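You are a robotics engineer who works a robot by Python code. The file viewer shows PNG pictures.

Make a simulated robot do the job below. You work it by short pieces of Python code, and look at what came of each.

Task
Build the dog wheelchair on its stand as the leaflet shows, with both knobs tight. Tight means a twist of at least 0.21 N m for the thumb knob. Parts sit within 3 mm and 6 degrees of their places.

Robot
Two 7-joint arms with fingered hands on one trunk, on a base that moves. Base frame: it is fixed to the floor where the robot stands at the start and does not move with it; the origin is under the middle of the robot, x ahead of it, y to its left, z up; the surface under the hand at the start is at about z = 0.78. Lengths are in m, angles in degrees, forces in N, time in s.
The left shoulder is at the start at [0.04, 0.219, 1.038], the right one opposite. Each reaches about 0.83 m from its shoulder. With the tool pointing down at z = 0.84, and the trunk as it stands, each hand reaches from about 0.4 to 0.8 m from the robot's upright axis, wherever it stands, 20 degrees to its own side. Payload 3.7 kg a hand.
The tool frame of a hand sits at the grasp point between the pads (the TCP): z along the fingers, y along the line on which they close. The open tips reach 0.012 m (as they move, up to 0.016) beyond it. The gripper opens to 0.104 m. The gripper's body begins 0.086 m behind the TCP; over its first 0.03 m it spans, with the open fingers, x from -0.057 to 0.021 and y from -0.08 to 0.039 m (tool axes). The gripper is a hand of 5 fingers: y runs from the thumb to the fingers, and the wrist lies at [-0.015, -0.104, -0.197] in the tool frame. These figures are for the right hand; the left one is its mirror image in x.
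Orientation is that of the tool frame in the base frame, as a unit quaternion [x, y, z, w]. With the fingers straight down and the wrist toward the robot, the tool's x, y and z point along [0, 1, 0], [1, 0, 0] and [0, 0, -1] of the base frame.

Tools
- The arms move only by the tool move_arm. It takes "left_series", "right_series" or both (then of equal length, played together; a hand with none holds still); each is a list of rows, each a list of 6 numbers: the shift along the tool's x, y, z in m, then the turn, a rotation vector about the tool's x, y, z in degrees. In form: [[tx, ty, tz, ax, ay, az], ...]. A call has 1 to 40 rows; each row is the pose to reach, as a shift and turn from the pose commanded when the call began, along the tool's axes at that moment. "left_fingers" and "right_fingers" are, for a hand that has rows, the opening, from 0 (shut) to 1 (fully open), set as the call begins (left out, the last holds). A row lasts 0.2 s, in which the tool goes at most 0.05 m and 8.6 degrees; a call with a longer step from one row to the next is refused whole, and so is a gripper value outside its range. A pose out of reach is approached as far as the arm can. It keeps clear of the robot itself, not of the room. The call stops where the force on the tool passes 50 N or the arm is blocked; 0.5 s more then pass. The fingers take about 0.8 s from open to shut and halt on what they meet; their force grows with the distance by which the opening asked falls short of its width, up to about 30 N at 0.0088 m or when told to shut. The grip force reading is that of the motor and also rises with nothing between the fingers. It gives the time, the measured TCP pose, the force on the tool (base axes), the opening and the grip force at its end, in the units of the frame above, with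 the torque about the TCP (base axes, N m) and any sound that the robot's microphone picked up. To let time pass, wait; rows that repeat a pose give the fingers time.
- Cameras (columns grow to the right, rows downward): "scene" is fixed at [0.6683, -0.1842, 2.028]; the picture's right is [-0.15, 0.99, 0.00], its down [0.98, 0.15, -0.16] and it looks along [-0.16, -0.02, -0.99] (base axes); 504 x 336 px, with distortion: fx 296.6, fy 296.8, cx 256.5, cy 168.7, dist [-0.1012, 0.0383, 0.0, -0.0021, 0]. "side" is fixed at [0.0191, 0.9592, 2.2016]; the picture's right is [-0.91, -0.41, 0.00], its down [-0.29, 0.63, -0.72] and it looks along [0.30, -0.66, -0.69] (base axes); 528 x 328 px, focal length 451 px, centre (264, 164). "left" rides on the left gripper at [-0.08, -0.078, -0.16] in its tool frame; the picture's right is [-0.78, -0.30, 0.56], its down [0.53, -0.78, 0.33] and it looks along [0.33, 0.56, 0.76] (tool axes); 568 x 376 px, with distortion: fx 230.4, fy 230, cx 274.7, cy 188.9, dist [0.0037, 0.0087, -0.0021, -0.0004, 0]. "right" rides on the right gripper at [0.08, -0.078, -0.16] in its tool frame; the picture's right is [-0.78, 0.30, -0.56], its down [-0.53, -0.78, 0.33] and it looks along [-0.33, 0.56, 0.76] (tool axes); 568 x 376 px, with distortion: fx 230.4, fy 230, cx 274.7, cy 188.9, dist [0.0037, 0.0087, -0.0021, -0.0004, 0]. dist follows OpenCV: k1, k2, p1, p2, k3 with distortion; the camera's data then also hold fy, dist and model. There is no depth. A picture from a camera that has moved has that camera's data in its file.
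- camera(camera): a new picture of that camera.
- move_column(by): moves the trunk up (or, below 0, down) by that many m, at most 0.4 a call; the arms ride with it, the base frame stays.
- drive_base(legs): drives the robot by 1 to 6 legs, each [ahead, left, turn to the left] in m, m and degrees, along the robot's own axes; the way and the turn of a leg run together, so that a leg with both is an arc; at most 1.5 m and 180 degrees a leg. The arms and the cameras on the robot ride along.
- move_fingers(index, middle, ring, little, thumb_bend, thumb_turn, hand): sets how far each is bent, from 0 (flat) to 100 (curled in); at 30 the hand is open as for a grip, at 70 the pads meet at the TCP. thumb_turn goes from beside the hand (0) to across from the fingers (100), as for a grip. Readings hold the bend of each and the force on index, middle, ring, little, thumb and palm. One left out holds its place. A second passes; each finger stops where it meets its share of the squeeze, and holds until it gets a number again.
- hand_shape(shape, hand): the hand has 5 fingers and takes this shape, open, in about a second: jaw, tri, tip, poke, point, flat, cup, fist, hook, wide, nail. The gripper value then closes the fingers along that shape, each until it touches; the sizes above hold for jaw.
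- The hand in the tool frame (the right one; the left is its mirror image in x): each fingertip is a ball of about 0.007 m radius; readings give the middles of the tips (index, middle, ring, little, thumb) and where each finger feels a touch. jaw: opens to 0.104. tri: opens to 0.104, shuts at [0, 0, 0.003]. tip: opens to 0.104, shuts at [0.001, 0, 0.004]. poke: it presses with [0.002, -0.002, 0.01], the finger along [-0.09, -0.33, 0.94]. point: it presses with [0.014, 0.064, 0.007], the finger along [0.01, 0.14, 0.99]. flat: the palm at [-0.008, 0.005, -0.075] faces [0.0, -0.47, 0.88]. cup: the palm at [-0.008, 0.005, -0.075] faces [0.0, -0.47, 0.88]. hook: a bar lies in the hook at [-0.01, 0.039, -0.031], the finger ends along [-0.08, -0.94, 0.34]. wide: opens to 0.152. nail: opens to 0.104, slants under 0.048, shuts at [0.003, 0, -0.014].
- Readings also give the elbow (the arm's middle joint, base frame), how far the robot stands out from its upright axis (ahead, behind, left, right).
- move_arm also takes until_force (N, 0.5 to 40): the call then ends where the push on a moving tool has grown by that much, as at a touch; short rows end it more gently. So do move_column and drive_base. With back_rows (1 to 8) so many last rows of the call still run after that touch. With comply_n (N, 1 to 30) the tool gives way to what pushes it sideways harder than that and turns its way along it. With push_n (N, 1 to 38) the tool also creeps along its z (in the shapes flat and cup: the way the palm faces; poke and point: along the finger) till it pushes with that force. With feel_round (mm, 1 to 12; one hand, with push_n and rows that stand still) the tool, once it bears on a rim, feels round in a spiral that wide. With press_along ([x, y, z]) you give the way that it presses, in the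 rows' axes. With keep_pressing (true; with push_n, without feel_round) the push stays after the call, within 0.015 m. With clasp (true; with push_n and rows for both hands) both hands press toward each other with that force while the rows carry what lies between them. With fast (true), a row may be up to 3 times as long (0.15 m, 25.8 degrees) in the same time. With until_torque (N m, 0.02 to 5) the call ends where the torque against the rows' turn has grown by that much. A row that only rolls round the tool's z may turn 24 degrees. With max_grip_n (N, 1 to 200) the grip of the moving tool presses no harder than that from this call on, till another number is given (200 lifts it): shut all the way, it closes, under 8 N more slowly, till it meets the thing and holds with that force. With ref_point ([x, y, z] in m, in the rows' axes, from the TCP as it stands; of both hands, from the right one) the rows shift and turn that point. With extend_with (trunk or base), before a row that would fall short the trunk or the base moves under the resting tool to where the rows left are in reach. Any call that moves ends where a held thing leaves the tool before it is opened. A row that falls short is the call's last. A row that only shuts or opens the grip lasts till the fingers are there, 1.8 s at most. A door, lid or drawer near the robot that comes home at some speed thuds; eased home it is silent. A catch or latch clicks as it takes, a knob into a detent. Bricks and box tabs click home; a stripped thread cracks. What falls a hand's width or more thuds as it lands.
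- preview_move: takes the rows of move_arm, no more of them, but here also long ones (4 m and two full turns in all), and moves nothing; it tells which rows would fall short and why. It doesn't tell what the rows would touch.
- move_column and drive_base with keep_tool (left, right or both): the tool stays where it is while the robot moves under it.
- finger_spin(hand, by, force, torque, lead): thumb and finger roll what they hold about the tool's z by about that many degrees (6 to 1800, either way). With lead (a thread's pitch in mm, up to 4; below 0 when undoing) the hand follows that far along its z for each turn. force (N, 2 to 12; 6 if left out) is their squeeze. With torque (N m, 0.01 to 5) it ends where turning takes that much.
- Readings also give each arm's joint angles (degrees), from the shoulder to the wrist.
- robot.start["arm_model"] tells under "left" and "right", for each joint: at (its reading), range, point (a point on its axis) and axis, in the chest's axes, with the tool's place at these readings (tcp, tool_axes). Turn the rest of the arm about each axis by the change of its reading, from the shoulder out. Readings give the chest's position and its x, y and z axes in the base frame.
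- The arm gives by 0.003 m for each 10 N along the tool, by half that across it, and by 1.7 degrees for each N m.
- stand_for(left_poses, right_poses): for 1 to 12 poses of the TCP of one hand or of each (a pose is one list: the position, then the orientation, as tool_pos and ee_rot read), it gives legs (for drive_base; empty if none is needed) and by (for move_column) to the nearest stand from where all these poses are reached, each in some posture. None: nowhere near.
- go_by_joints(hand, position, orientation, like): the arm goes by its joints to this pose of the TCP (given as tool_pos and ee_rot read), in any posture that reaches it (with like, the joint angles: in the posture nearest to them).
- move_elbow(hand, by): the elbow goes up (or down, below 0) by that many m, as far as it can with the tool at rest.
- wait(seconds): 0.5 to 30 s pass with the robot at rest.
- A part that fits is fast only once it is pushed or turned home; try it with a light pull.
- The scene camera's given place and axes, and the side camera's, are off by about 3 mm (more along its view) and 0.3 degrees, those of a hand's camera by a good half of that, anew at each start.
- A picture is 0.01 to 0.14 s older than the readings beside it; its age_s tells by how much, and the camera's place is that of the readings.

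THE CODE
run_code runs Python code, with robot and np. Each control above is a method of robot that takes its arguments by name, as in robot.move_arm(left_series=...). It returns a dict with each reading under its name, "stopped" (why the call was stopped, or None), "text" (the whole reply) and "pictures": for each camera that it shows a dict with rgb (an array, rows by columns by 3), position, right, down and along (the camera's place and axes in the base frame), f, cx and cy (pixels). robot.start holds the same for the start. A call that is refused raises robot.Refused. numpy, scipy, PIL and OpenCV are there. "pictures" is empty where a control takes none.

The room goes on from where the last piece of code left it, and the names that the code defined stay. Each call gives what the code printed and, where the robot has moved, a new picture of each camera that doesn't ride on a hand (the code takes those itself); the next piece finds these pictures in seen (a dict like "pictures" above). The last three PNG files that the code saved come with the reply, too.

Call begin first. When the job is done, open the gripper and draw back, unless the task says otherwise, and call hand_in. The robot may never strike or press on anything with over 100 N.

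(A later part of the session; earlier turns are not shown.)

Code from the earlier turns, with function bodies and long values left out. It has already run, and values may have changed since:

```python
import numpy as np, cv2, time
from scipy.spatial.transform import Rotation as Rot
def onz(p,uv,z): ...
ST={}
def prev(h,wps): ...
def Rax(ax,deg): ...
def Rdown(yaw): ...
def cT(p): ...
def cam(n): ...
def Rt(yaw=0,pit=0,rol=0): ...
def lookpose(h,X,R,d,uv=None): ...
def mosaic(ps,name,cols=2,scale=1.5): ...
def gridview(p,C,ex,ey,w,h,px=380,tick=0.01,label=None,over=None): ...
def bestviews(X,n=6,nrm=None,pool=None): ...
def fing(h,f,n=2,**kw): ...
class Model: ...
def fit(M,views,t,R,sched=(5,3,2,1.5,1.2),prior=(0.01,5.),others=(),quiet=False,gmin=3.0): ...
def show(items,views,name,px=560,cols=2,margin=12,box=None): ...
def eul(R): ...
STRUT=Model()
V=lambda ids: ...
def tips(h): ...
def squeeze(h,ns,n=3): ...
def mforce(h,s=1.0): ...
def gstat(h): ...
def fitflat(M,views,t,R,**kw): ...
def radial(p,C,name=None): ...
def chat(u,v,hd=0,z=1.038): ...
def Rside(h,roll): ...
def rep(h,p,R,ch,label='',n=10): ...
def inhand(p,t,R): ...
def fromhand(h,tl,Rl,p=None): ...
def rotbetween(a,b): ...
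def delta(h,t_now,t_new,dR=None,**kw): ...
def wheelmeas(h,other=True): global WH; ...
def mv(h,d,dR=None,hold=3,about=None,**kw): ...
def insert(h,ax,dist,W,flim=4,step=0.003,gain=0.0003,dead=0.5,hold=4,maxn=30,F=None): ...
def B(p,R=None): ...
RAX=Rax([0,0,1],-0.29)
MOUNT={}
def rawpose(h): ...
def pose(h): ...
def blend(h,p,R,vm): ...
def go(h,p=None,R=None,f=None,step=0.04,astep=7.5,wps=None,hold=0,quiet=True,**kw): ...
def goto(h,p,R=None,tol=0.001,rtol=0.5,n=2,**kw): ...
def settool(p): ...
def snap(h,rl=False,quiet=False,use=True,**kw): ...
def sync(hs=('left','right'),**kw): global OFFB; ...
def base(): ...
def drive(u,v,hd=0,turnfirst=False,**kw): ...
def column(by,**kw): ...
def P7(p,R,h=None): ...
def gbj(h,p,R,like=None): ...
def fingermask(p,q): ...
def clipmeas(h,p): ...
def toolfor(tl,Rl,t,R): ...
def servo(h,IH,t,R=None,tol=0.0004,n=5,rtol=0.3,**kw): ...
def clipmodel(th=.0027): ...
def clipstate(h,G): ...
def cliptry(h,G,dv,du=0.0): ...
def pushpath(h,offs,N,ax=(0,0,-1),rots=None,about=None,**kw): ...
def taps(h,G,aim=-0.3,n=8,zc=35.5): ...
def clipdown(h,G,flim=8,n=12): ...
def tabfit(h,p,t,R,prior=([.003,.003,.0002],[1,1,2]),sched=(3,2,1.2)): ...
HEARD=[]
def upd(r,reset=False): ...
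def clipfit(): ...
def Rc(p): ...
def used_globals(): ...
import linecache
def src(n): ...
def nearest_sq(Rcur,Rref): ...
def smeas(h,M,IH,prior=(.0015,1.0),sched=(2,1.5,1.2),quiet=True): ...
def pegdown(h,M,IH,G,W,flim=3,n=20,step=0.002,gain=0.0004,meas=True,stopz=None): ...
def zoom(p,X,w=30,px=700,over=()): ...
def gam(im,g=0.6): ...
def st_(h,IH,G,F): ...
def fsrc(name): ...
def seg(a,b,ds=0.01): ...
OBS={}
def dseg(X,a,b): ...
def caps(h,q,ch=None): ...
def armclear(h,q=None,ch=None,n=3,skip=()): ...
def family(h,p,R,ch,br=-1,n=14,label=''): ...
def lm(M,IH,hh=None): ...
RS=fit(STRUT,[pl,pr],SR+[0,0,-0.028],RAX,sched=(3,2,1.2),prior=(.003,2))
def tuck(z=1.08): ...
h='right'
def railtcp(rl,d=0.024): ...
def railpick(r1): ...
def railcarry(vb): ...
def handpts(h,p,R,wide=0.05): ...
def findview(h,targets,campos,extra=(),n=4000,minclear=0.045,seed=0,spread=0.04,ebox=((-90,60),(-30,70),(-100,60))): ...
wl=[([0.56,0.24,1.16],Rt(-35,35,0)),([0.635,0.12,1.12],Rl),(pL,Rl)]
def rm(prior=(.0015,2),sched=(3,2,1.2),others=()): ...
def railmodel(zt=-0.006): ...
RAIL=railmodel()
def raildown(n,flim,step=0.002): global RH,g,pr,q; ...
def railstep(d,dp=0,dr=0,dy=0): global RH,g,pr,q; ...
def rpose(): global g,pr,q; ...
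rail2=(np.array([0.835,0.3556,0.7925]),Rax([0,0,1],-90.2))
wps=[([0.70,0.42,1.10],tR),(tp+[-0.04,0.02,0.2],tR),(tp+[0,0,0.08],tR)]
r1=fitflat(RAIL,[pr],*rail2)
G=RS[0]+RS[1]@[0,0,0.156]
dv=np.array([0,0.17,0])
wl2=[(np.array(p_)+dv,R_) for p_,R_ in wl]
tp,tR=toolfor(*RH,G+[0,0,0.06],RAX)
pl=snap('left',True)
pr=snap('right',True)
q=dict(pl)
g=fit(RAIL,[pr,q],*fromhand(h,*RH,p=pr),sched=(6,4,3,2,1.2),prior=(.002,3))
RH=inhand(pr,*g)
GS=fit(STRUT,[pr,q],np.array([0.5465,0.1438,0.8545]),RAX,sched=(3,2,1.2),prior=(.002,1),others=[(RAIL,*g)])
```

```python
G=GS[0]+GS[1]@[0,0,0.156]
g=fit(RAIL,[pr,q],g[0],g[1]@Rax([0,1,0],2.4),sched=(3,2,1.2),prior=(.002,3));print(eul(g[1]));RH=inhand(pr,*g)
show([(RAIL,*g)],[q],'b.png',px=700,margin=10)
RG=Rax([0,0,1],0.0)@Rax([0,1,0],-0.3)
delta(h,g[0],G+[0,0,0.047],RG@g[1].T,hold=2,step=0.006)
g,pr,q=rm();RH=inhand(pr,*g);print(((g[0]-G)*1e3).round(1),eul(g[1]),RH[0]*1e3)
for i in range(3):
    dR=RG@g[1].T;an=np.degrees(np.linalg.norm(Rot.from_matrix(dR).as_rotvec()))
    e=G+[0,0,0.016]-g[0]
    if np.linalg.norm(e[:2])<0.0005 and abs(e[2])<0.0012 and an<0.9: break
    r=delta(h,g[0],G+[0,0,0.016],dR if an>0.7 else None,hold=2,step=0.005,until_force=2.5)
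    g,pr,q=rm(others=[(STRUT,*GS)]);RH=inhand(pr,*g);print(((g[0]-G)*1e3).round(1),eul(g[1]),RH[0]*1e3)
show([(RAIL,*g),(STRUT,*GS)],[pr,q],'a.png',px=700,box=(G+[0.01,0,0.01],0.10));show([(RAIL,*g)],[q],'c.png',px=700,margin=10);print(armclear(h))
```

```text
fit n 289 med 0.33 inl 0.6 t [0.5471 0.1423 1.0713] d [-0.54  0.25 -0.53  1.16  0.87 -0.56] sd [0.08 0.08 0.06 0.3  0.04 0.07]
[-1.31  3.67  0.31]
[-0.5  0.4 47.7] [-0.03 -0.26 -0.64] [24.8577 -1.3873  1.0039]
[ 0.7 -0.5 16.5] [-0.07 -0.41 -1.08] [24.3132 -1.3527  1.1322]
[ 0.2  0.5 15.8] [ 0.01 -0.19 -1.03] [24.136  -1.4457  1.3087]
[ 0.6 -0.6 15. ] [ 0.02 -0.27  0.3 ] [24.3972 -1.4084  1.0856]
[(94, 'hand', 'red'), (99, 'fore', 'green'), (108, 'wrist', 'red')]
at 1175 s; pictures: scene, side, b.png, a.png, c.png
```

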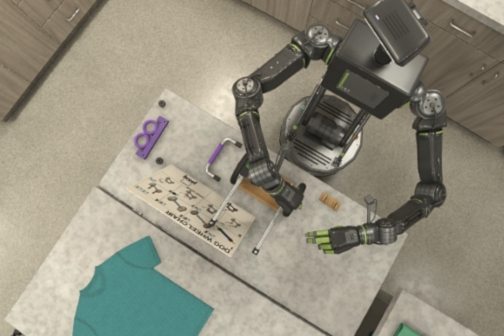

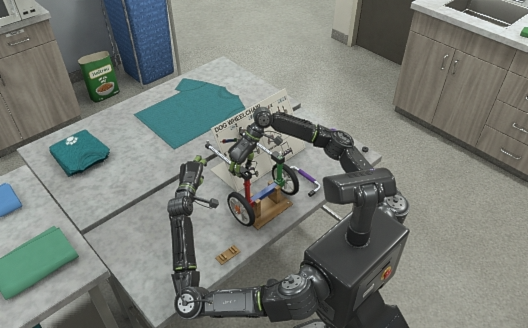

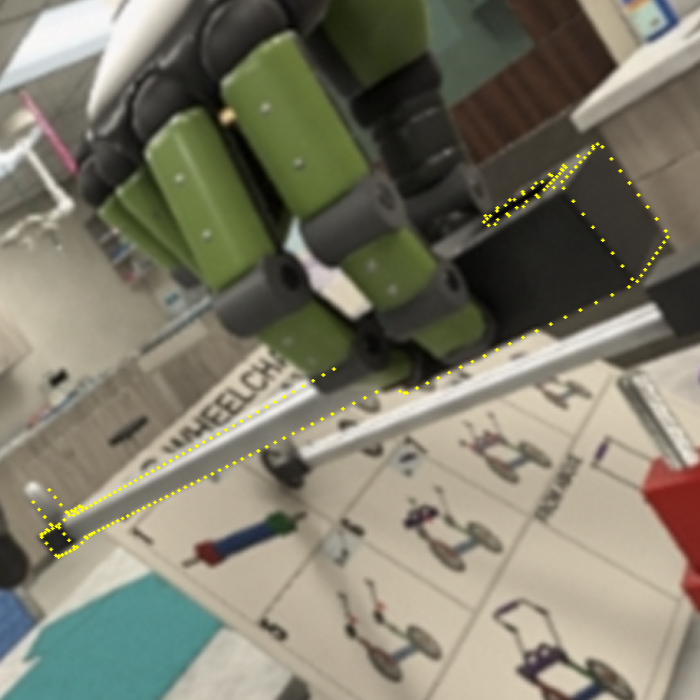

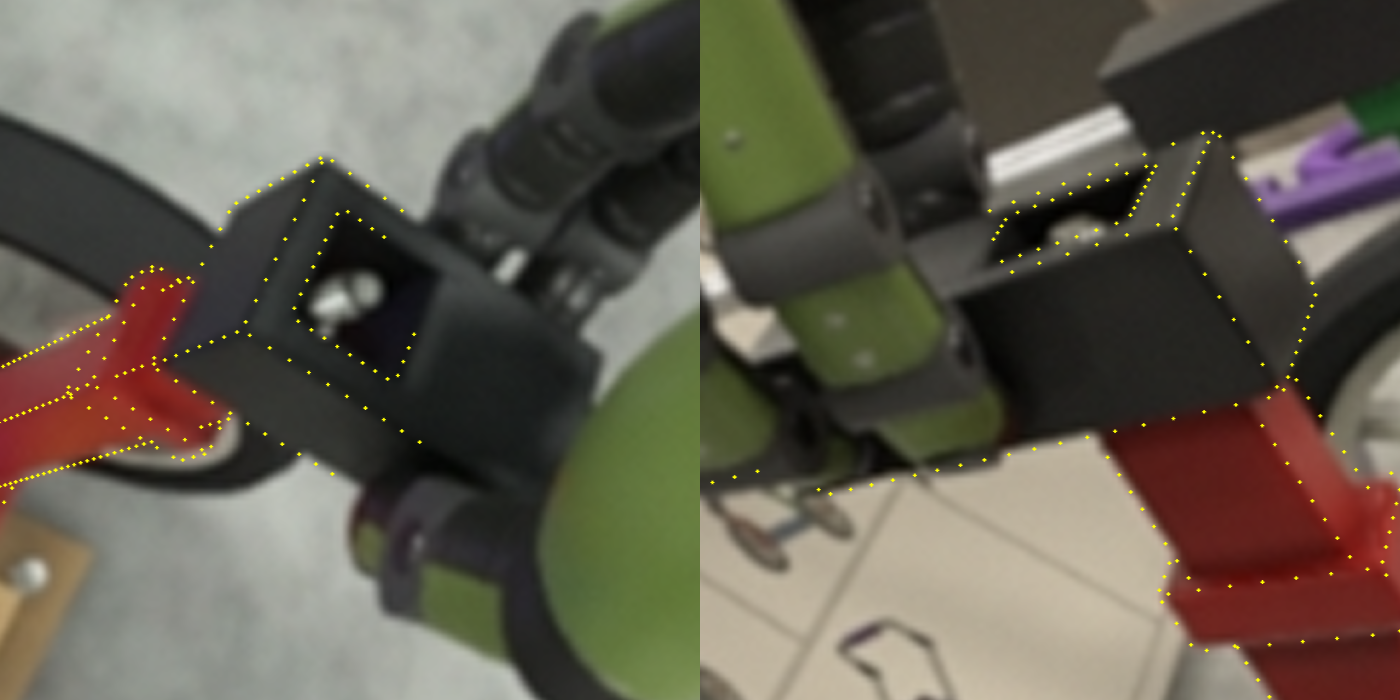

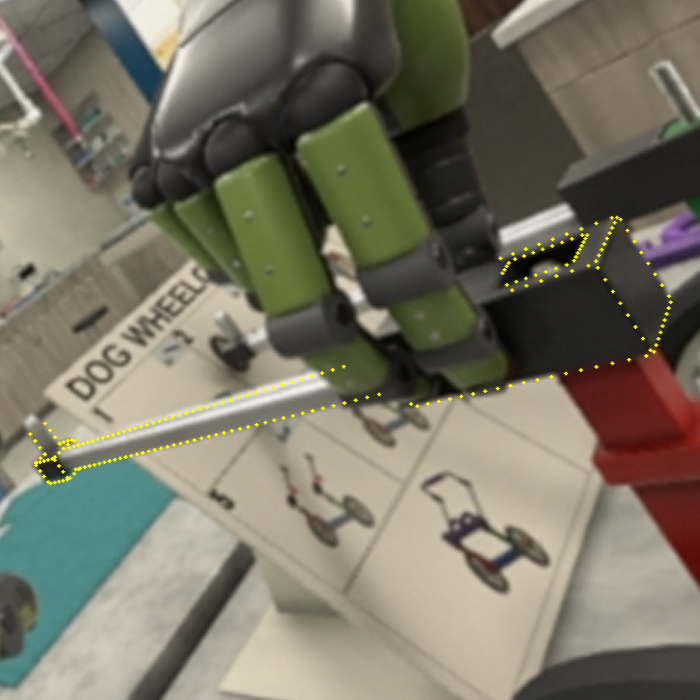

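```python
n0=len(HEARD);W=mforce(h,0.6)
F=railstep((G-g[0])*[1,1,0]*0.8+[0,0,-0.001])
for i in range(24):
    c=np.clip(np.where(np.abs(F)>0.6,F,0)*[1,1,0]*0.0003,-0.0006,0.0006)
    pit=eul(g[1])[1];z=(g[0][2]-G[2])*1e3
    if z>10.5 and F[2]>1.8: print('on the rim');break
    F=railstep(c+[0,0,-0.002 if F[2]<2.5 else -0.0005],-1.0 if (pit>0.5 or (pit>0.1 and F[2]>1.2)) else 0)
    if F[2]>6 or (g[0][2]-G[2]<-0.0115 and F[2]>2.5) or len(HEARD)>n0: break
print(HEARD[n0:])
show([(RAIL,*g),(STRUT,*GS)],[pr,q],'a.png',px=700,box=(G+[0.01,0,0.0],0.10))
```

```text
[-0.6  0.3 13.4] [ 0.1 -0.4 -0.5] [0.5 0.2 0.1] [ 0.03  0.02 -0.03] [-179.8    4.8 -179.9]
   [-1.2  0.1 12.4] [ 0.2 -0.3 -0.9] [ 0.2 -0.  -0.2] [0.   0.07 0.  ] [-179.8    4.8 -179.9]
   [-0.6 -0.1 11.9] [ 0.6  1.2 -0.3] [0.5 0.2 0.6] [0.03 0.03 0.  ] [-179.8    4.8 -179.9]
   [-1.  -0.  10.7] [ 1.2  1.6 -0.7] [ 1.6 -0.   2.3] [-0.    0.06 -0.01] [-179.8    5.8 -179.9]
on the rim
[]
at 1180 s; pictures: scene, side, a.png
```

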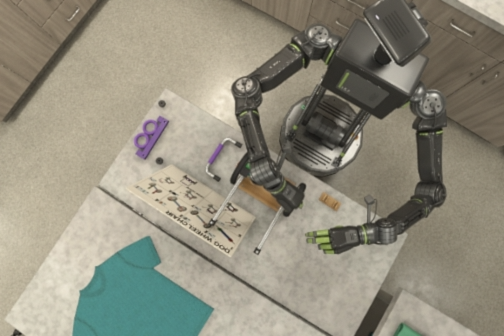

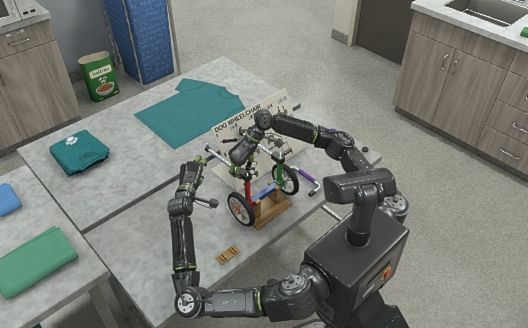

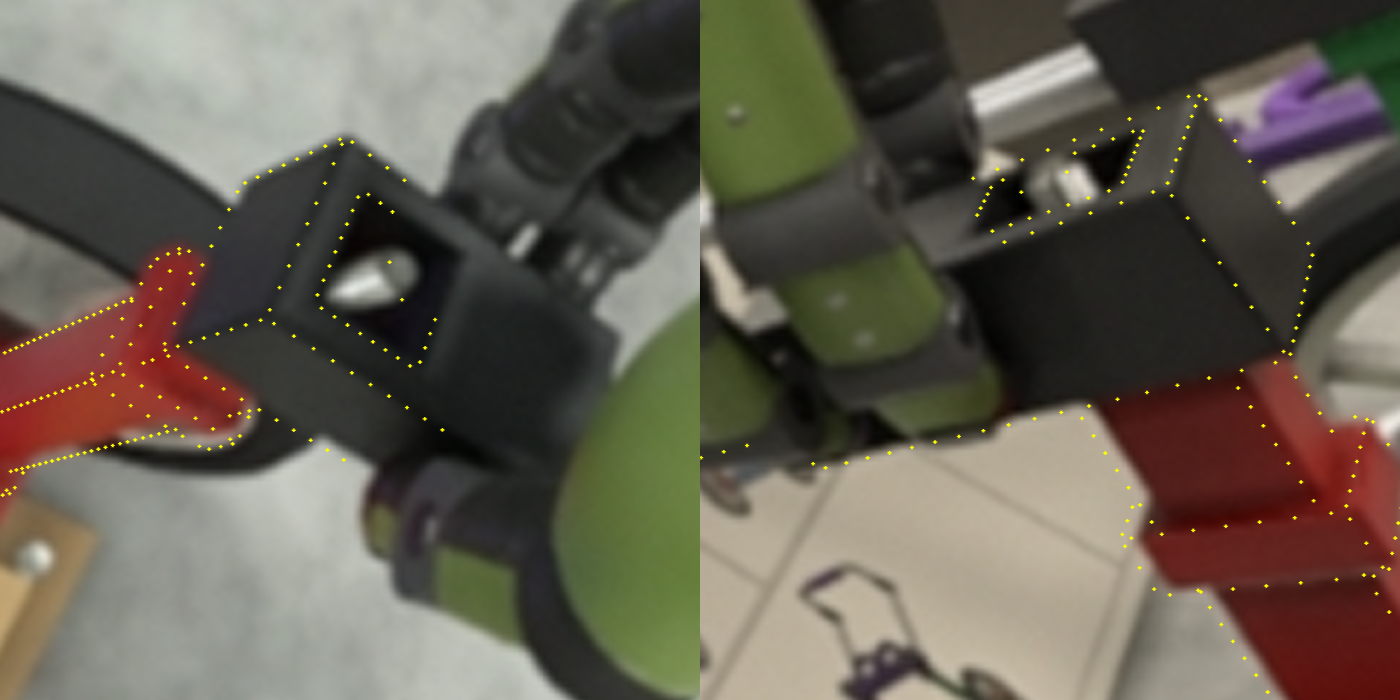

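```python
F=railstep([0.0013,0,0.0005],-1.0,0,-1.0)
for i in range(24):
    c=np.clip(np.where(np.abs(F)>0.6,F,0)*[1,1,0]*0.0004,-0.0007,0.0007)
    e_=eul(g[1]);pit=e_[1];z=(g[0][2]-G[2])*1e3
    F=railstep(c+[0,0,-0.002 if F[2]<2.0 else -0.0003],-1.0 if (pit>0.5 or (pit>0.1 and F[2]>1.2)) else 0,0,(1.2 if e_[0]<-0.3 else -1.2) if (F[2]>2 and z>5) else 0)
    if F[2]>5.5 or (g[0][2]-G[2]<-0.0115 and F[2]>2.5) or len(HEARD)>n0: break
print(HEARD[n0:])
show([(RAIL,*g),(STRUT,*GS)],[pr,q],'a.png',px=700,box=(G+[0.01,0,0.0],0.10))
```

```text
[ 0.1 -0.9  9.4] [ 0.  -0.7 -1.4] [ 0.3  0.7 -0.1] [-0.03  0.04  0.06] [179.3   6.8 180. ]
   **  heard : pop
   [0.  1.2 7.1] [-1.3 -0.9 -0.7] [ 0.4 -0.2  0.4] [0.   0.02 0.01] [179.3   6.9 179.9]
[(1182.3, 'pop')]
at 1182 s; pictures: scene, side, a.png
```

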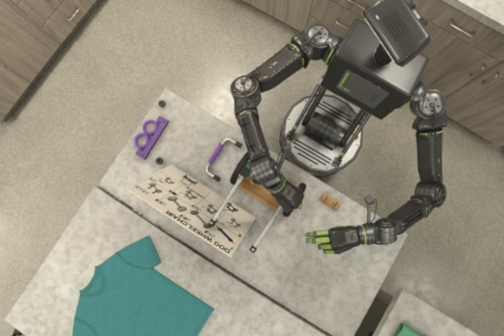

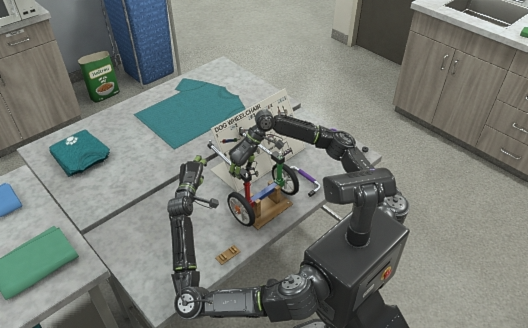

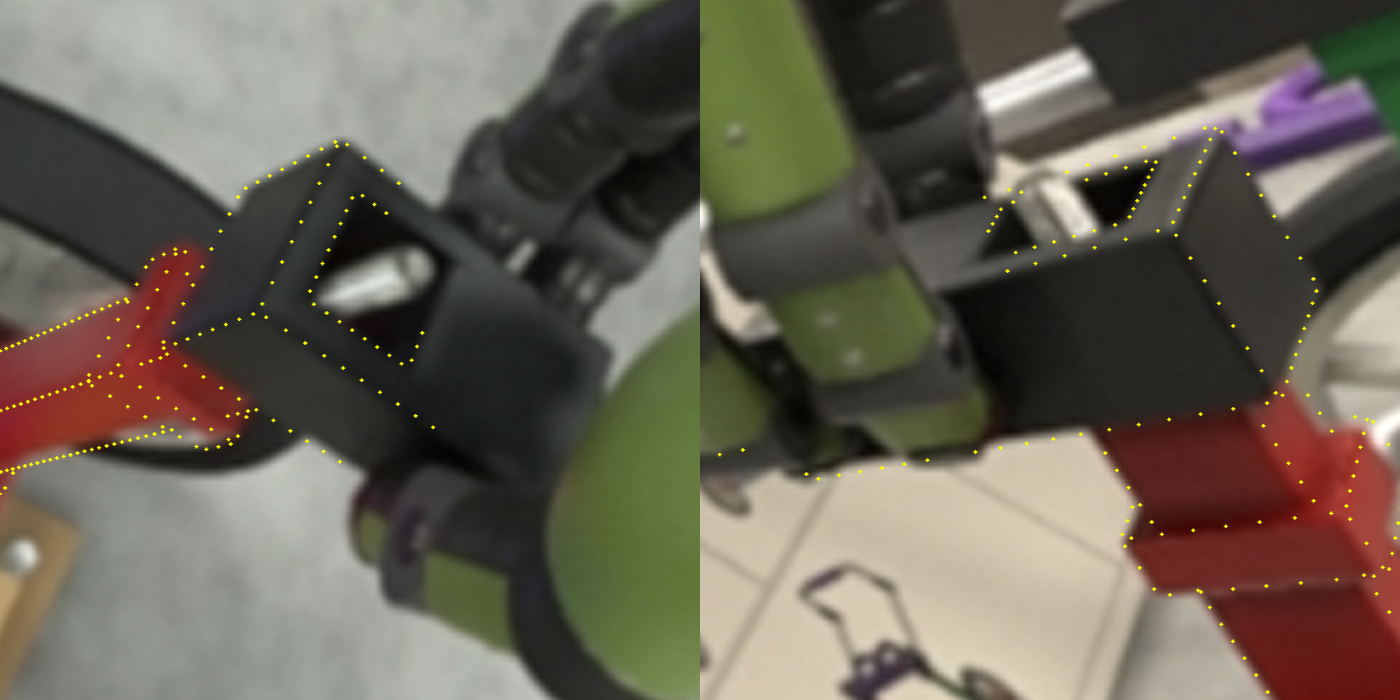

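```python
n0=len(HEARD)
for i in range(24):
    c=np.clip(np.where(np.abs(F)>0.5,F,0)*[1,1,0]*0.0004,-0.0007,0.0007)
    e_=eul(g[1]);pit=e_[1];z=(g[0][2]-G[2])*1e3
    F=railstep(c+[0,0,-0.002 if F[2]<2.0 else -0.0004],-1.0 if (pit>0.5 or (pit>0.1 and F[2]>1.2)) else 0,0,0.6 if e_[0]<-1.0 else 0)
    if F[2]>5.5 or (g[0][2]-G[2]<-0.0115 and F[2]>2.5) or len(HEARD)>n0: break
print(HEARD[n0:])
show([(RAIL,*g),(STRUT,*GS)],[pr,q],'a.png',px=700,box=(G+[0.01,0,0.0],0.10))
```

```text
[0.6 1.7 4.1] [-1.7 -1.9  1. ] [ 0.5 -0.2 -0. ] [0.02 0.05 0.03] [ 179.8    7.  -179.7]
   [0.6 0.8 2.3] [-1.2 -1.6  1.1] [ 0.2  0.  -0.2] [-0.01  0.04  0.  ] [-179.6    6.9 -179.6]
   [1.7 0.9 0.4] [-0.7 -1.7  1. ] [0.3 0.  0.2] [0.05 0.02 0.02] [-179.2    6.9 -179.7]
   [ 1.8  1.3 -1. ] [ 0.2 -1.7  1.1] [ 0.4 -0.2  0. ] [0.   0.04 0.  ] [-179.2    7.  -179.8]
   [ 1.6  1.  -3.4] [ 0.2 -1.4  1.2] [ 0.6 -0.3 -0.2] [-0.    0.05  0.01] [-179.2    7.  -179.8]
   [ 2.   1.3 -5. ] [ 0.1 -1.   1.2] [0.3 0.1 0. ] [0.01 0.02 0.  ] [-179.2    7.  -179.8]
   [ 1.6  1.1 -7.4] [ 0.1 -1.   1. ] [ 0.4  0.1 -0.2] [-0.    0.03  0.01] [-179.2    7.  -179.8]
   [ 1.7  0.9 -9.2] [ 0.8 -0.7  1. ] [ 0.4 -0.2  0.3] [ 0.02  0.03 -0.03] [-179.2    7.  -179.8]
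   [  2.4   1.  -11.6] [ 0.7 -0.2  0.4] [ 0.1 -0.2  0.5] [ 0.01  0.07 -0.04] [-179.2    6.9 -179.8]
   [  1.8   0.6 -12.6] [ 0.7 -0.1  0.9] [ 0.3 -0.1  0.7] [ 0.02  0.01 -0.03] [-179.2    7.  -179.8]
   [  1.8   0.7 -12.9] [0.6 1.  1.6] [0.4 0.  3.4] [ 0.02  0.08 -0.01] [-179.2    7.  -179.8]
[]
at 1195 s; pictures: scene, side, a.png
```

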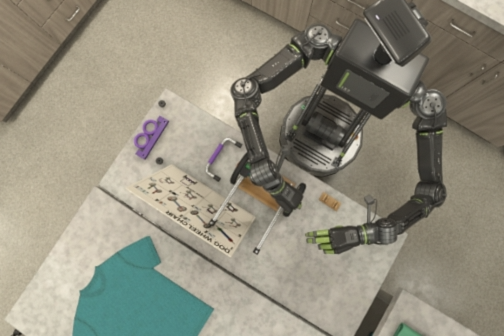

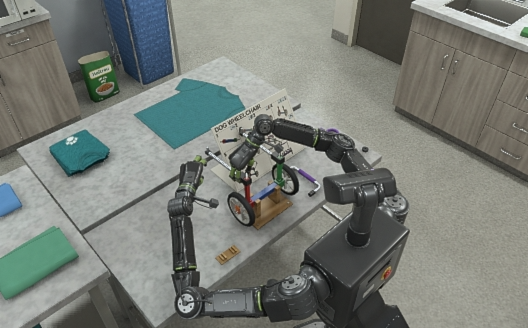

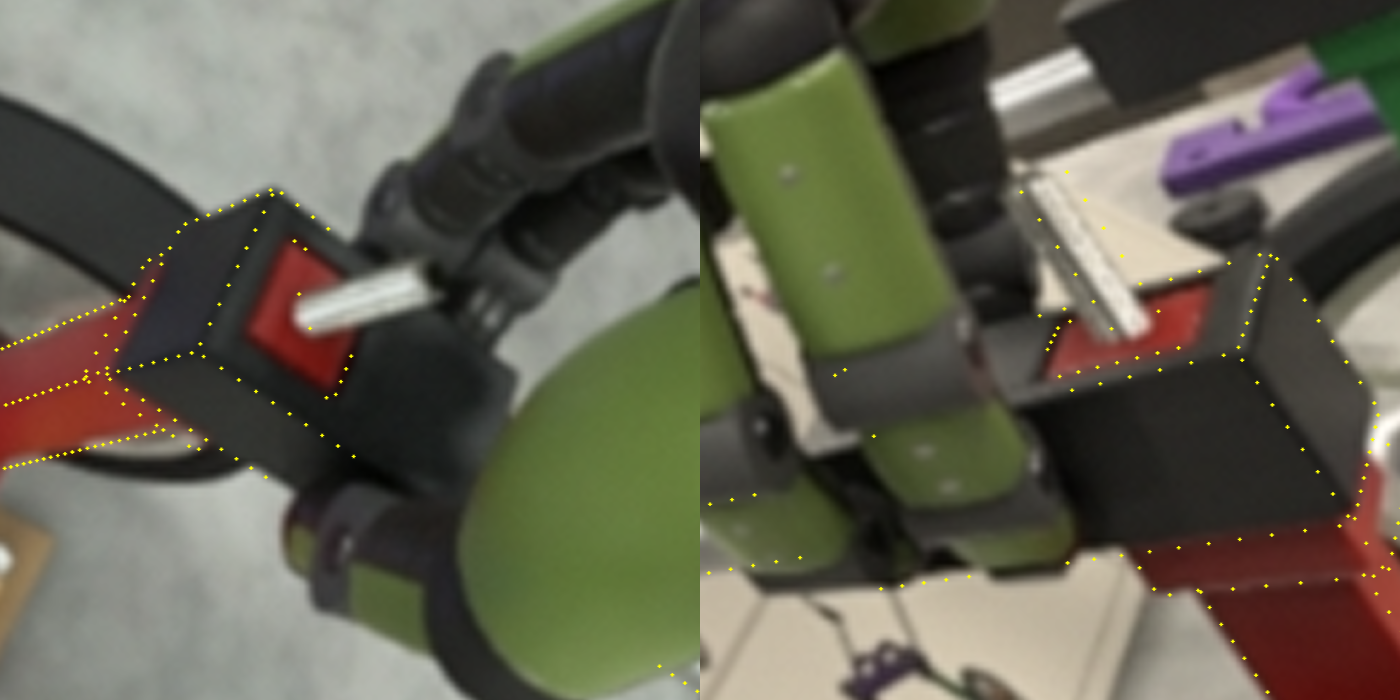

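```python
F=railstep([-0.001,0,0.0012])
fing(h,0.45,4);gstat(h)
tc=G+[0.0015,-0.0005,-0.012+0.0035+0.004]
goto(h,tc,Rdown(90),step=0.005,astep=3)
print(rpose(),(pr['tool'][0]-g[0])*1e3)
W=mforce(h,0.6)
squeeze(h,[4],6);squeeze(h,[10,20],3)
print(rpose());F=np.zeros(3)
for i in range(10):
    c=np.clip((G-g[0])*[1,1,0]*0.5,-0.0006,0.0006) if F[2]<3 else np.clip(np.where(np.abs(F)>0.6,F,0)*[1,1,0]*0.0003,-0.0006,0.0006)
    F=mv(h,c+[0,0,-0.0013],hold=4)-W;print(F.round(1),rpose())
    if F[2]>12 or len(HEARD)>n0: break
print(HEARD[n0:])
```

```text
[  1.1   0.9 -12.9] [0.7 0.7 1.4] [ 0.6 -0.2  3.5] [-0.    0.09  0.02] [-179.2    7.  -179.9]
right t 1197.4 z 0.9999 gap 0.0462 ff [0.0, 0.0, 0.0, 0.0, 0.0] tips [[9, 30, 4], [-9, 31, 4], [0, -30, 4]] touch None F [-0.3  0.3 -0.8] M [-0.02 -0.01  0.02] 
right at [0.5488 0.1425 1.005 ] err [ 0.5 -0.3 -0.5] [ 0.   0.  -0.1] F [-0.3 -0.6 -0.7] gap 0.046 q [91, 23, -70, 70, 108, -82, -40]
(array([  1.4,   1.2, -13.8]), array([0.3, 1. , 1.4])) [ 0.352  -1.8809  7.5686]
right t 1201.7 z 1.0046 gap 0.0219 ff [1.8, 3.4, 0.0, 0.0, 5.1] tips [[9, 18, 4], [-8, 18, 4], [0, -21, 4]] touch [[9.6, 12.0, 3.7], [-8.7, 11.8, 4.9], [-0.4, -15.9, 3.2]] F [-0.1  0.3 -0.1] M [0.01 0.   0.  ] 
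right t 1202.4 z 1.0046 gap 0.0219 ff [4.0, 5.8, 0.0, 0.0, 9.4] tips [[9, 18, 4], [-9, 16, 4], [0, -21, 4]] touch [[9.1, 13.2, 4.2], [-9.2, 13.8, 4.4], [-0.1, -15.0, 2.7]] F [0.4 0.4 1.1] M [-0.02 -0.01 -0.01] 
right t 1203.2 z 1.0046 gap 0.0198 ff [9.5, 10.8, 0.1, 0.1, 20.2] tips [[9, 17, 4], [-9, 16, 4], [0, -20, 4]] touch [[8.7, 12.9, 4.1], [-8.9, 12.9, 4.4], [-0.4, -15.6, 3.9]] F [-0.1  0.5  0.5] M [0.05 0.01 0.01] 
(array([  1.3,   0.6, -13.1]), array([1.4, 1.5, 1.4]))
[-0.2  0.2  0.2] (array([  2. ,  -0.4, -13.2]), array([2. , 1. , 1.4]))
[-0.4  0.2  1.4] (array([  2.1,  -0.5, -13.4]), array([2.1, 0.6, 1.4]))
   **  heard : snap
[-0.6  1.6  4.8] (array([  1.4,   0.2, -11.9]), array([2.4, 1.1, 1.1]))
[(1206.4, 'snap')]
at 1206 s; pictures: scene, side
```

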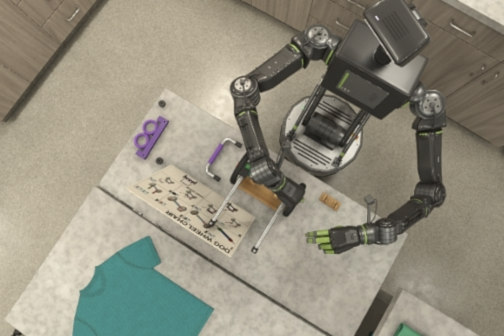

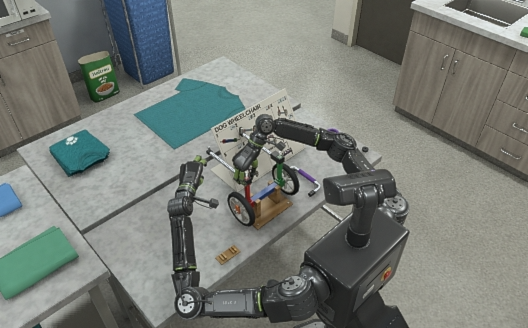

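```python
n0=len(HEARD)
for i in range(5):
    F=mv(h,[0,0.0003,0.0012],hold=3)-W;print(F.round(1))
    if F[2]<2.0: break
fing(h,0.45,4);gstat(h)
p0,R0=pose(h)
go(h,p0+[0,0,0.07],R0,step=0.01,hold=1)
pr=snap('right',True);q=snap('left',True)
g=fit(RAIL,[pr,q],G+[0,0,-0.012],Rax([0,0,1],1),sched=(5,3,2,1.2),prior=(.002,2),others=[(STRUT,*GS)]);print(((g[0]-G)*1e3).round(1),eul(g[1]))
RS=fit(STRUT,[pr,q],*GS,sched=(3,2,1.2),prior=(.001,1),others=[(RAIL,*g)]);print(eul(RS[1]),RS[0]+RS[1]@[0,0,0.156])
RA2=g
show([(RAIL,*g),(STRUT,*RS)],[pr,q],'a.png',px=700,box=(G+[0.01,0,0.0],0.10));mosaic([q,pr],'b.png',2,1.25)
OBS['railR']=(seg(G+[0,0,-0.015],G+[0.235,0,-0.018]),0.015);Gr=G.copy();print(HEARD[n0:])
```

```text
[-0.6  0.9  3. ]
[-0.5  1.2  1.4]
right t 1210.0 z 1.0041 gap 0.0471 ff [0.1, 0.1, 0.0, 0.0, 0.1] tips [[9, 31, 4], [-10, 30, 3], [-1, -32, 3]] touch None F [ 1.   0.4 -0.1] M [-0.02 -0.01 -0.02] 
reloc right n 34 med 0.19 dx [ 1.34 -1.01 -0.13 -0.05 -0.08 -0.02]
reloc left n 66 med 0.12 dx [-1.49 -1.52 -0.11 -0.06  0.05 -0.06]
fit n 389 med 0.47 inl 0.52 t [0.5491 0.1427 0.9989] d [ 2.3  -0.63  0.9  -2.28  2.06 -0.95] sd [0.06 0.09 0.08 0.29 0.05 0.05]
[  2.3  -0.6 -11.1] [ 0.01  2.08 -2.26]
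fit n 181 med 0.43 inl 0.61 t [0.5485 0.1425 0.8549] d [ 1.88  0.1   0.9  -0.17 -0.63 -0.64] sd [0.17 0.21 0.24 0.12 0.09 0.55]
[-1.22 -0.58 -0.48] [0.547  0.1439 1.0109]
[]
at 1212 s; pictures: scene, side, a.png, b.png
```

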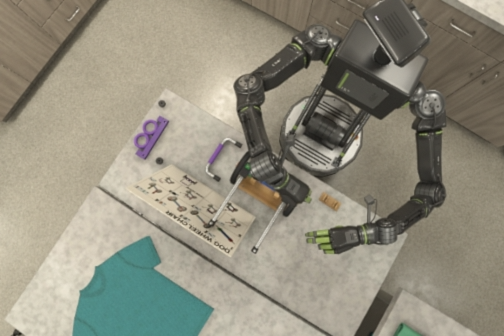

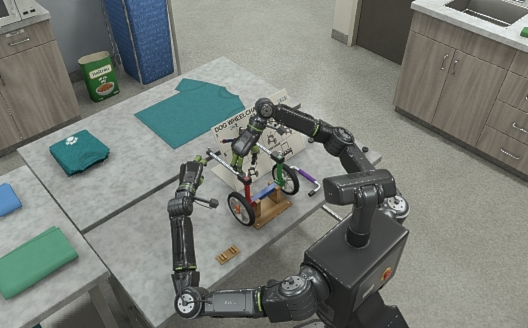

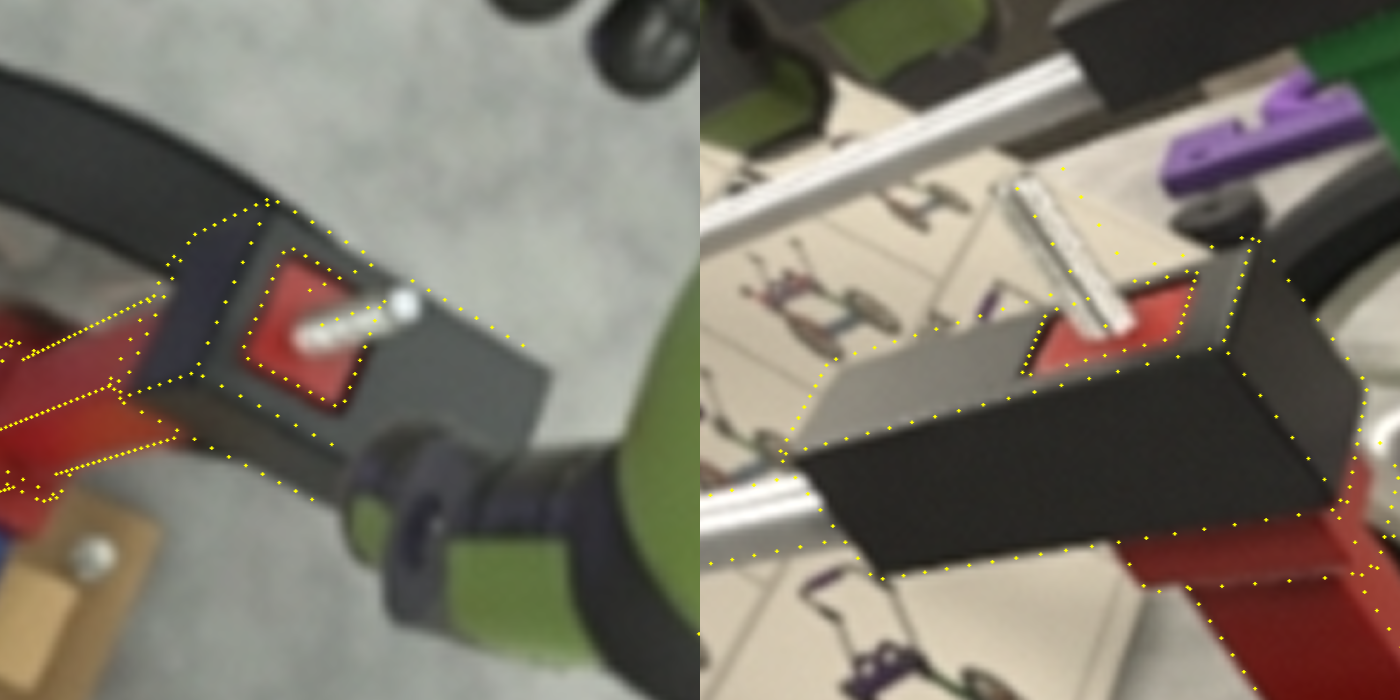

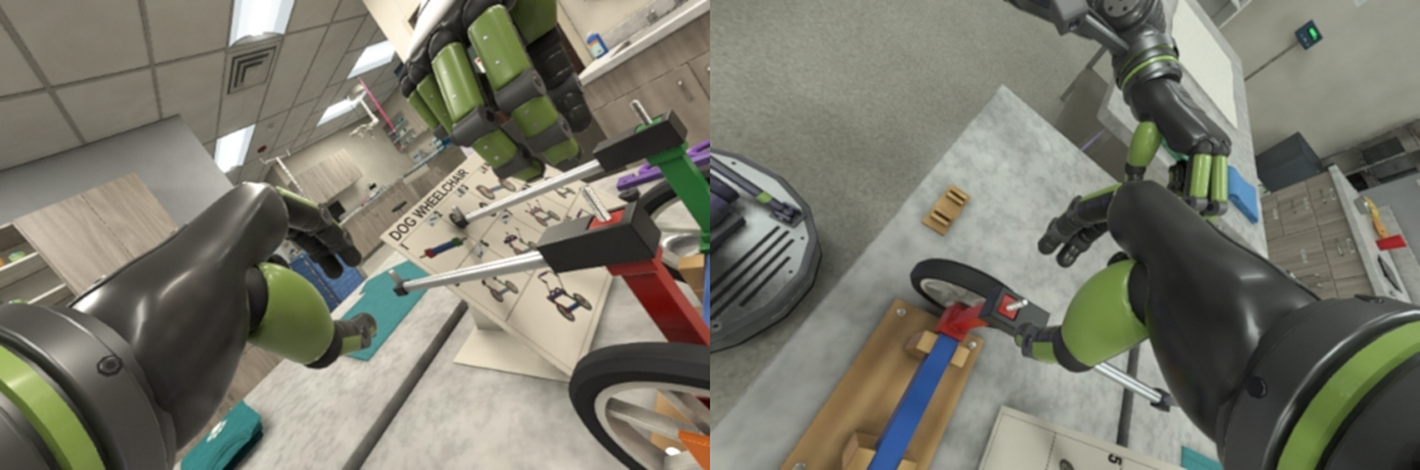

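```python
go(h,pose(h)[0]+[0,0,0.08],None,step=0.02)
go('left',wps=[([0.62,0.32,1.14],None),B([0.42,0.33,1.15],Rt(0,0,-10))],step=0.03)
go(h,*B([0.42,-0.24,1.16],Rdown(10)),step=0.03)
SC=np.array([0.627,-0.4627,0.792])
vs=V(bestviews(SC,4))
mosaic([gridview(v,SC+[0,-0.025,0],[0,-1,0],[-1,0,0],0.14,0.24,350,0.01) for v in vs],'a.png',4,1)
mosaic([zoom(v,SC+[0,-0.025,0],75,600) for v in vs],'b.png',2,1)
print([v['position'].round(2) for v in vs])
for b in [(0.05,-0.55,0,1.08),(0.05,-0.62,0,1.08),(0.05,-0.6,-15,1.08)]:
    family('left',[0.627,-0.49,0.794],Rdown(-88),chat(*b),label=b,n=10)
```

```text
[array([ 0.55, -0.44,  1.1 ]), array([ 0.49, -0.32,  1.1 ]), array([0.44, 0.42, 1.09]), array([0.39, 0.47, 1.  ])]
(0.05, -0.55, 0, 1.08) left
     (np.float64(0.91), 16, [55, -2, -9, 55, 43, -99, -70], (86, 'upper', 'table'))
     (np.float64(0.97), 37, [67, 17, -57, 55, 89, -77, -60], (88, 'wrist', 'leaflet'))
     (np.float64(1.03), 43, [80, 21, -88, 55, 116, -63, -63], (88, 'wrist', 'leaflet'))
(0.05, -0.62, 0, 1.08) left
     (np.float64(0.91), 9, [54, 1, 1, 56, 38, -106, -77], (83, 'upper', 'table'))
     (np.float64(0.97), 34, [66, 24, -55, 56, 91, -80, -66], (88, 'wrist', 'leaflet'))
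     (np.float64(1.1), 2, [96, -21, 125, 56, -81, -86, -124], (88, 'wrist', 'leaflet'))
(0.05, -0.6, -15, 1.08) left
     (np.float64(0.86), 5, [41, 15, 6, 77, 48, -110, -67], (33, 'upper', 'table'))
     (np.float64(0.98), 45, [61, 50, -60, 77, 101, -70, -56], (88, 'wrist', 'leaflet'))
     (np.float64(1.08), 34, [91, 52, -109, 77, 130, -52, -66], (88, 'wrist', 'leaflet'))
at 1219 s; pictures: scene, side, a.png, b.png
```

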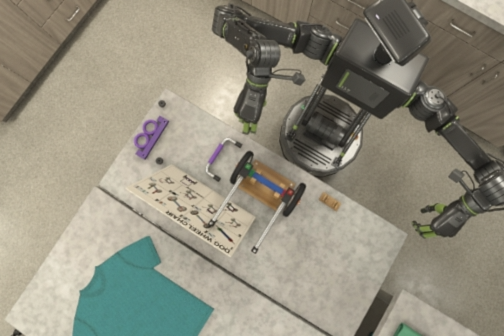

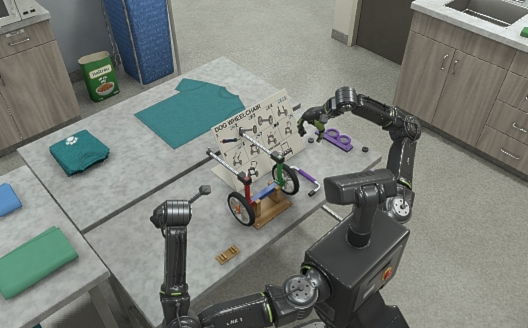

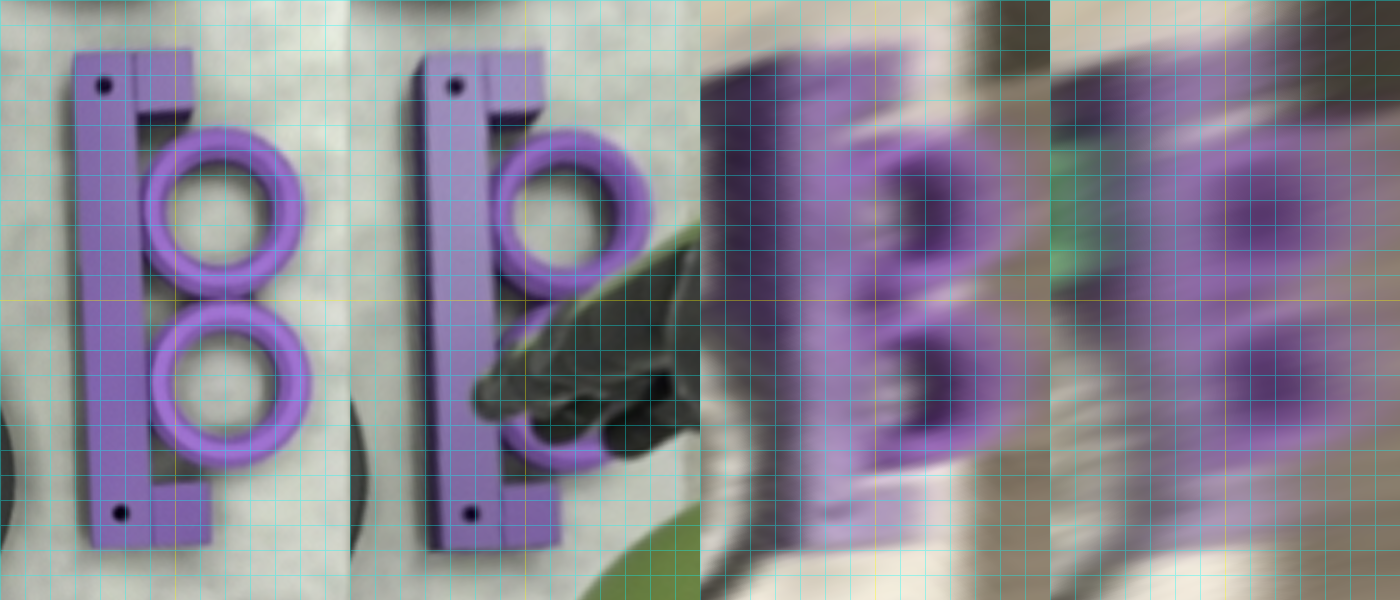

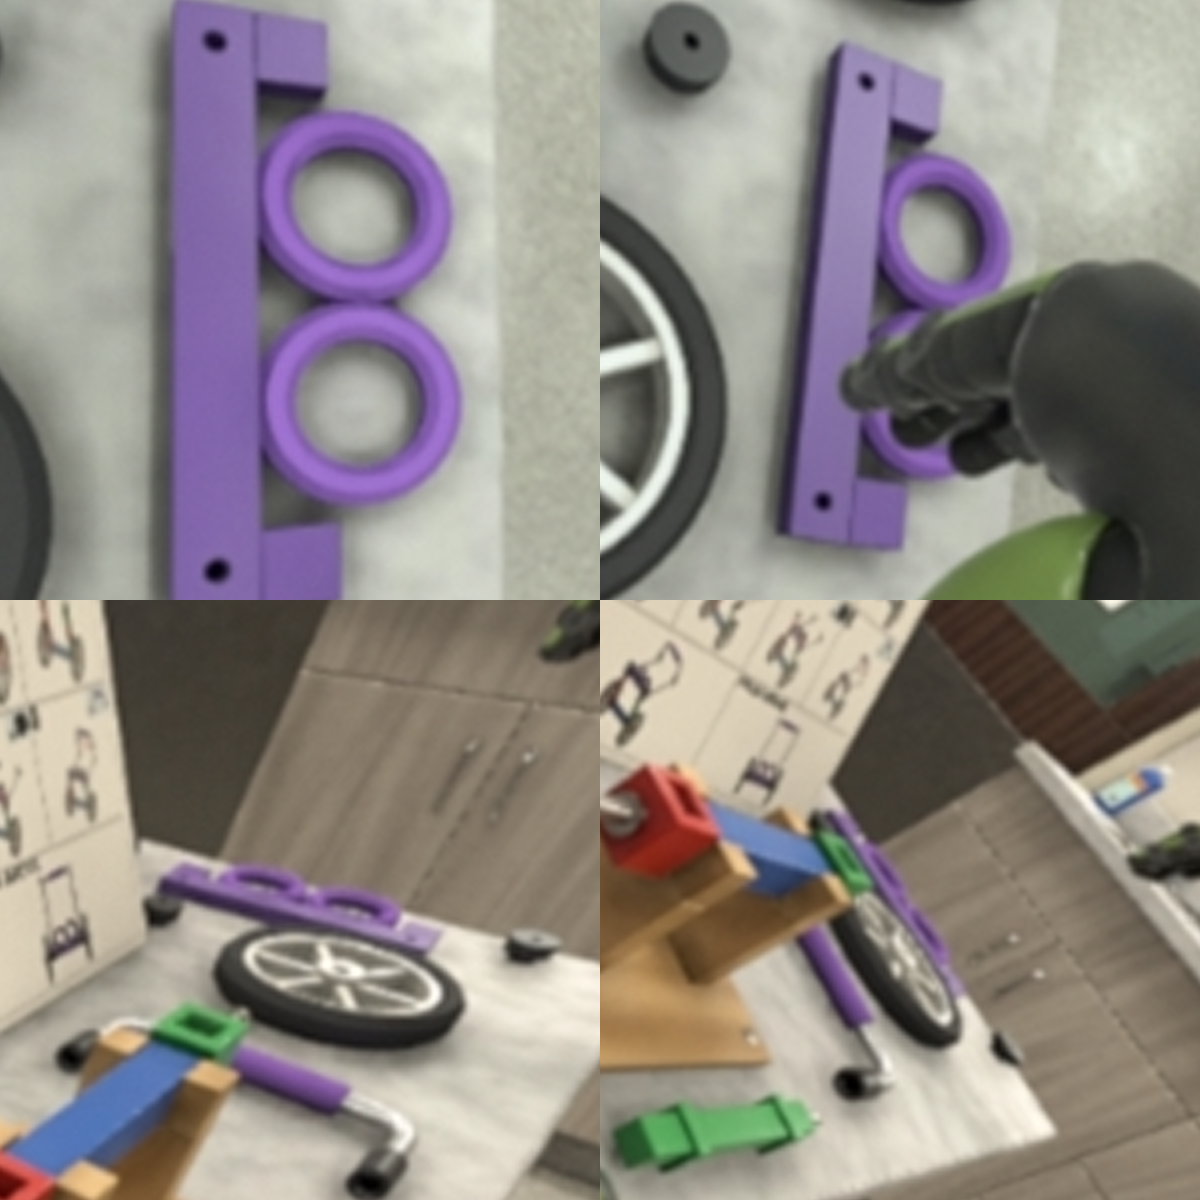

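```python
sc=cam('scene')
print([onz(sc,uv,0.05).round(2) for uv in [(100,2),(50,50),(3,97),(340,2),(500,110)]])
drive(-0.05,0.17);drive(-0.05,-0.60,-10);drive(0.04,-0.60,-10)
h='left'
fing(h,0.98,3,max_grip_n=4);print(tips(h))
Rsd=Rdown(-87.7)
wps=[([0.55,-0.42,1.10],Rdown(-60)),([0.62,-0.48,0.98],Rsd),([0.628,-0.49,0.89],Rsd)]
x=prev(h,wps+[([0.628,-0.49,0.793],Rsd)])
for w_ in wps:
    go(h,*w_,step=0.03,hold=1);print(pose(h)[0],ST['left_joint angles'],armclear(h))
pl,pr=sync();mosaic([pl,pr],'a.png',2,1.25)
```

```text
[array([-0.09, -1.82,  0.05]), array([ 0.44, -1.91,  0.05]), array([ 0.92, -1.98,  0.05]), array([-1.05, -0.21,  0.05]), array([-0.92,  1.24,  0.05])]
base [-0.0483  0.1705  0.8   ] 
base [ -0.0534  -0.6038 -10.7   ] 
base [  0.0395  -0.5982 -10.7   ] 
[[-8, 54, 4], [9, 58, 3], [25, -8, -56], [35, -8, -62], [0, -59, 3]]
every row is in reach
left fingertips at the last pose, as now bent (base frame): [[0.366, -0.741, 0.788], [0.38, -0.751, 0.788], [0.418, -0.695, 0.848], [0.429, -0.698, 0.854], [0.413, -0.638, 0.79]]
[ 0.551  -0.4184  1.0989] [87.4, 56.6, -45.2, 94.5, 98.8, -96.1, -8.2] [(177, 'upper', 'green'), (185, 'fore', 'green'), (190, 'upper', 'railG')]
[ 0.619  -0.4812  0.9806] [79.6, 41.6, -51.9, 72.5, 100.4, -92.0, -45.7] [(178, 'upper', 'wheelR'), (179, 'wrist', 'leaflet'), (186, 'fore', 'wheelR')]
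[ 0.6296 -0.4907  0.8906] [70.0, 40.2, -52.8, 71.3, 96.6, -84.0, -51.5] [(130, 'wrist', 'leaflet'), (137, 'fore', 'leaflet'), (139, 'hand', 'leaflet')]
reloc: few 0
reloc: few 0
OFFB [0.5 0.4 0.6]
at 1239 s; pictures: scene, side, a.png
```

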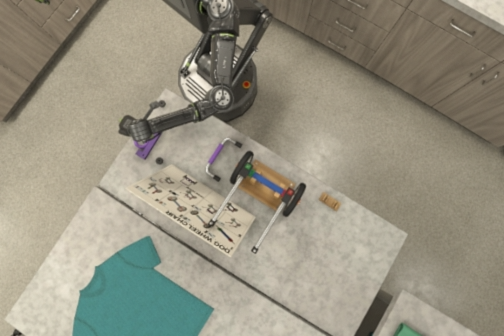

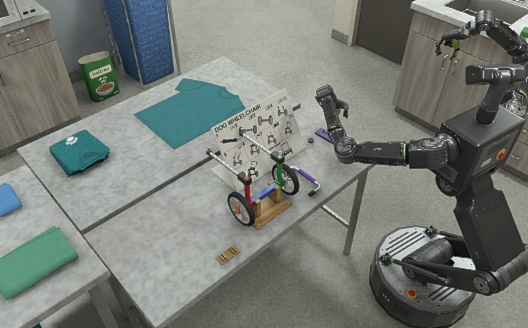

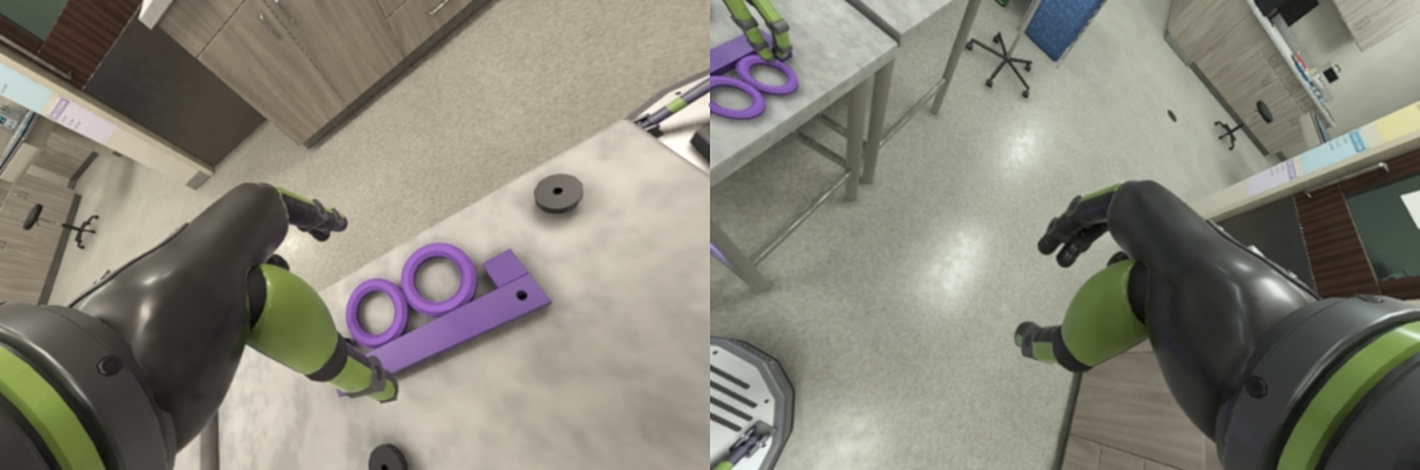

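```python
L=linecache.cache['code24'][2];print(''.join([l for l in L if 'SADDLE' in l or 'for sg' in l]))
SAD=Model();SAD.box([-.012,-.0985,-.006],[.012,.0985,.006])
for sg in(-1,1):
    SAD.circle([0,sg*.085,.006],[0,0,1],.0033);a_,b_=sorted([sg*.074,sg*.0985]);SAD.box([.012,a_,-.006],[.035,b_,.006])
SADR=Model();SADR.box([-.012,-.0985,-.006],[.012,.0985,.006])
for sg in(-1,1):
    SADR.circle([0,sg*.085,.006],[0,0,1],.0033);a_,b_=sorted([sg*.074,sg*.0985]);SADR.box([.012,a_,-.006],[.035,b_,.006]);SADR.circle([.0455,sg*.034,0],[0,0,1],.0325)
sd=fitflat(SAD,[pl],np.array([0.6272,-0.4627,0.786]),Rax([0,0,1],-87.7));print(eul(sd[1]))
pl_h=pl
Rr=Rt(50,40,0);pR=lookpose('right',np.array([0.627,-0.51,0.79]),Rr,0.26,(170,130));print(pR,pR+Rr@MOUNT['right'][0])
x=prev('right',[([0.50,-0.80,1.0],Rt(30,20,0)),(pR,Rr)])
show([(SADR,*sd)],[pl],'a.png',px=900,margin=10)
```

```text
for sg in(1,-1):
for sg in(1,-1):
for sg in(1,-1):
SADDLE=Model() # origin: middle between the holes, mid height; x toward the rings
SADDLE.box([-.012,-.097,-.006],[.012,.097,.006])
for sg in(1,-1):
    SADDLE.circle([0,sg*.085,.006],[0,0,1],.0033);a,b=sorted([sg*.073,sg*.097]);SADDLE.box([.012,a,-.006],[.035,b,.006])

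fit n 185 med 0.15 inl 0.88 t [ 0.6272 -0.4628  0.7861] d [-0.02 -0.09  0.06  0.03  0.   -0.28] sd [0.09 0.07 0.19 0.19 0.19 0.07]
[-87.98   0.03   0.  ]
[ 0.6621 -0.6496  0.7892] [ 0.4969 -0.7237  0.8614]
every row is in reach
right fingertips at the last pose, as now bent (base frame): [[0.381, -0.834, 0.806], [0.389, -0.85, 0.805], [0.337, -0.895, 0.827], [0.338, -0.907, 0.831], [0.342, -0.864, 0.766]]
at 1239 s; pictures: scene, side, a.png
```

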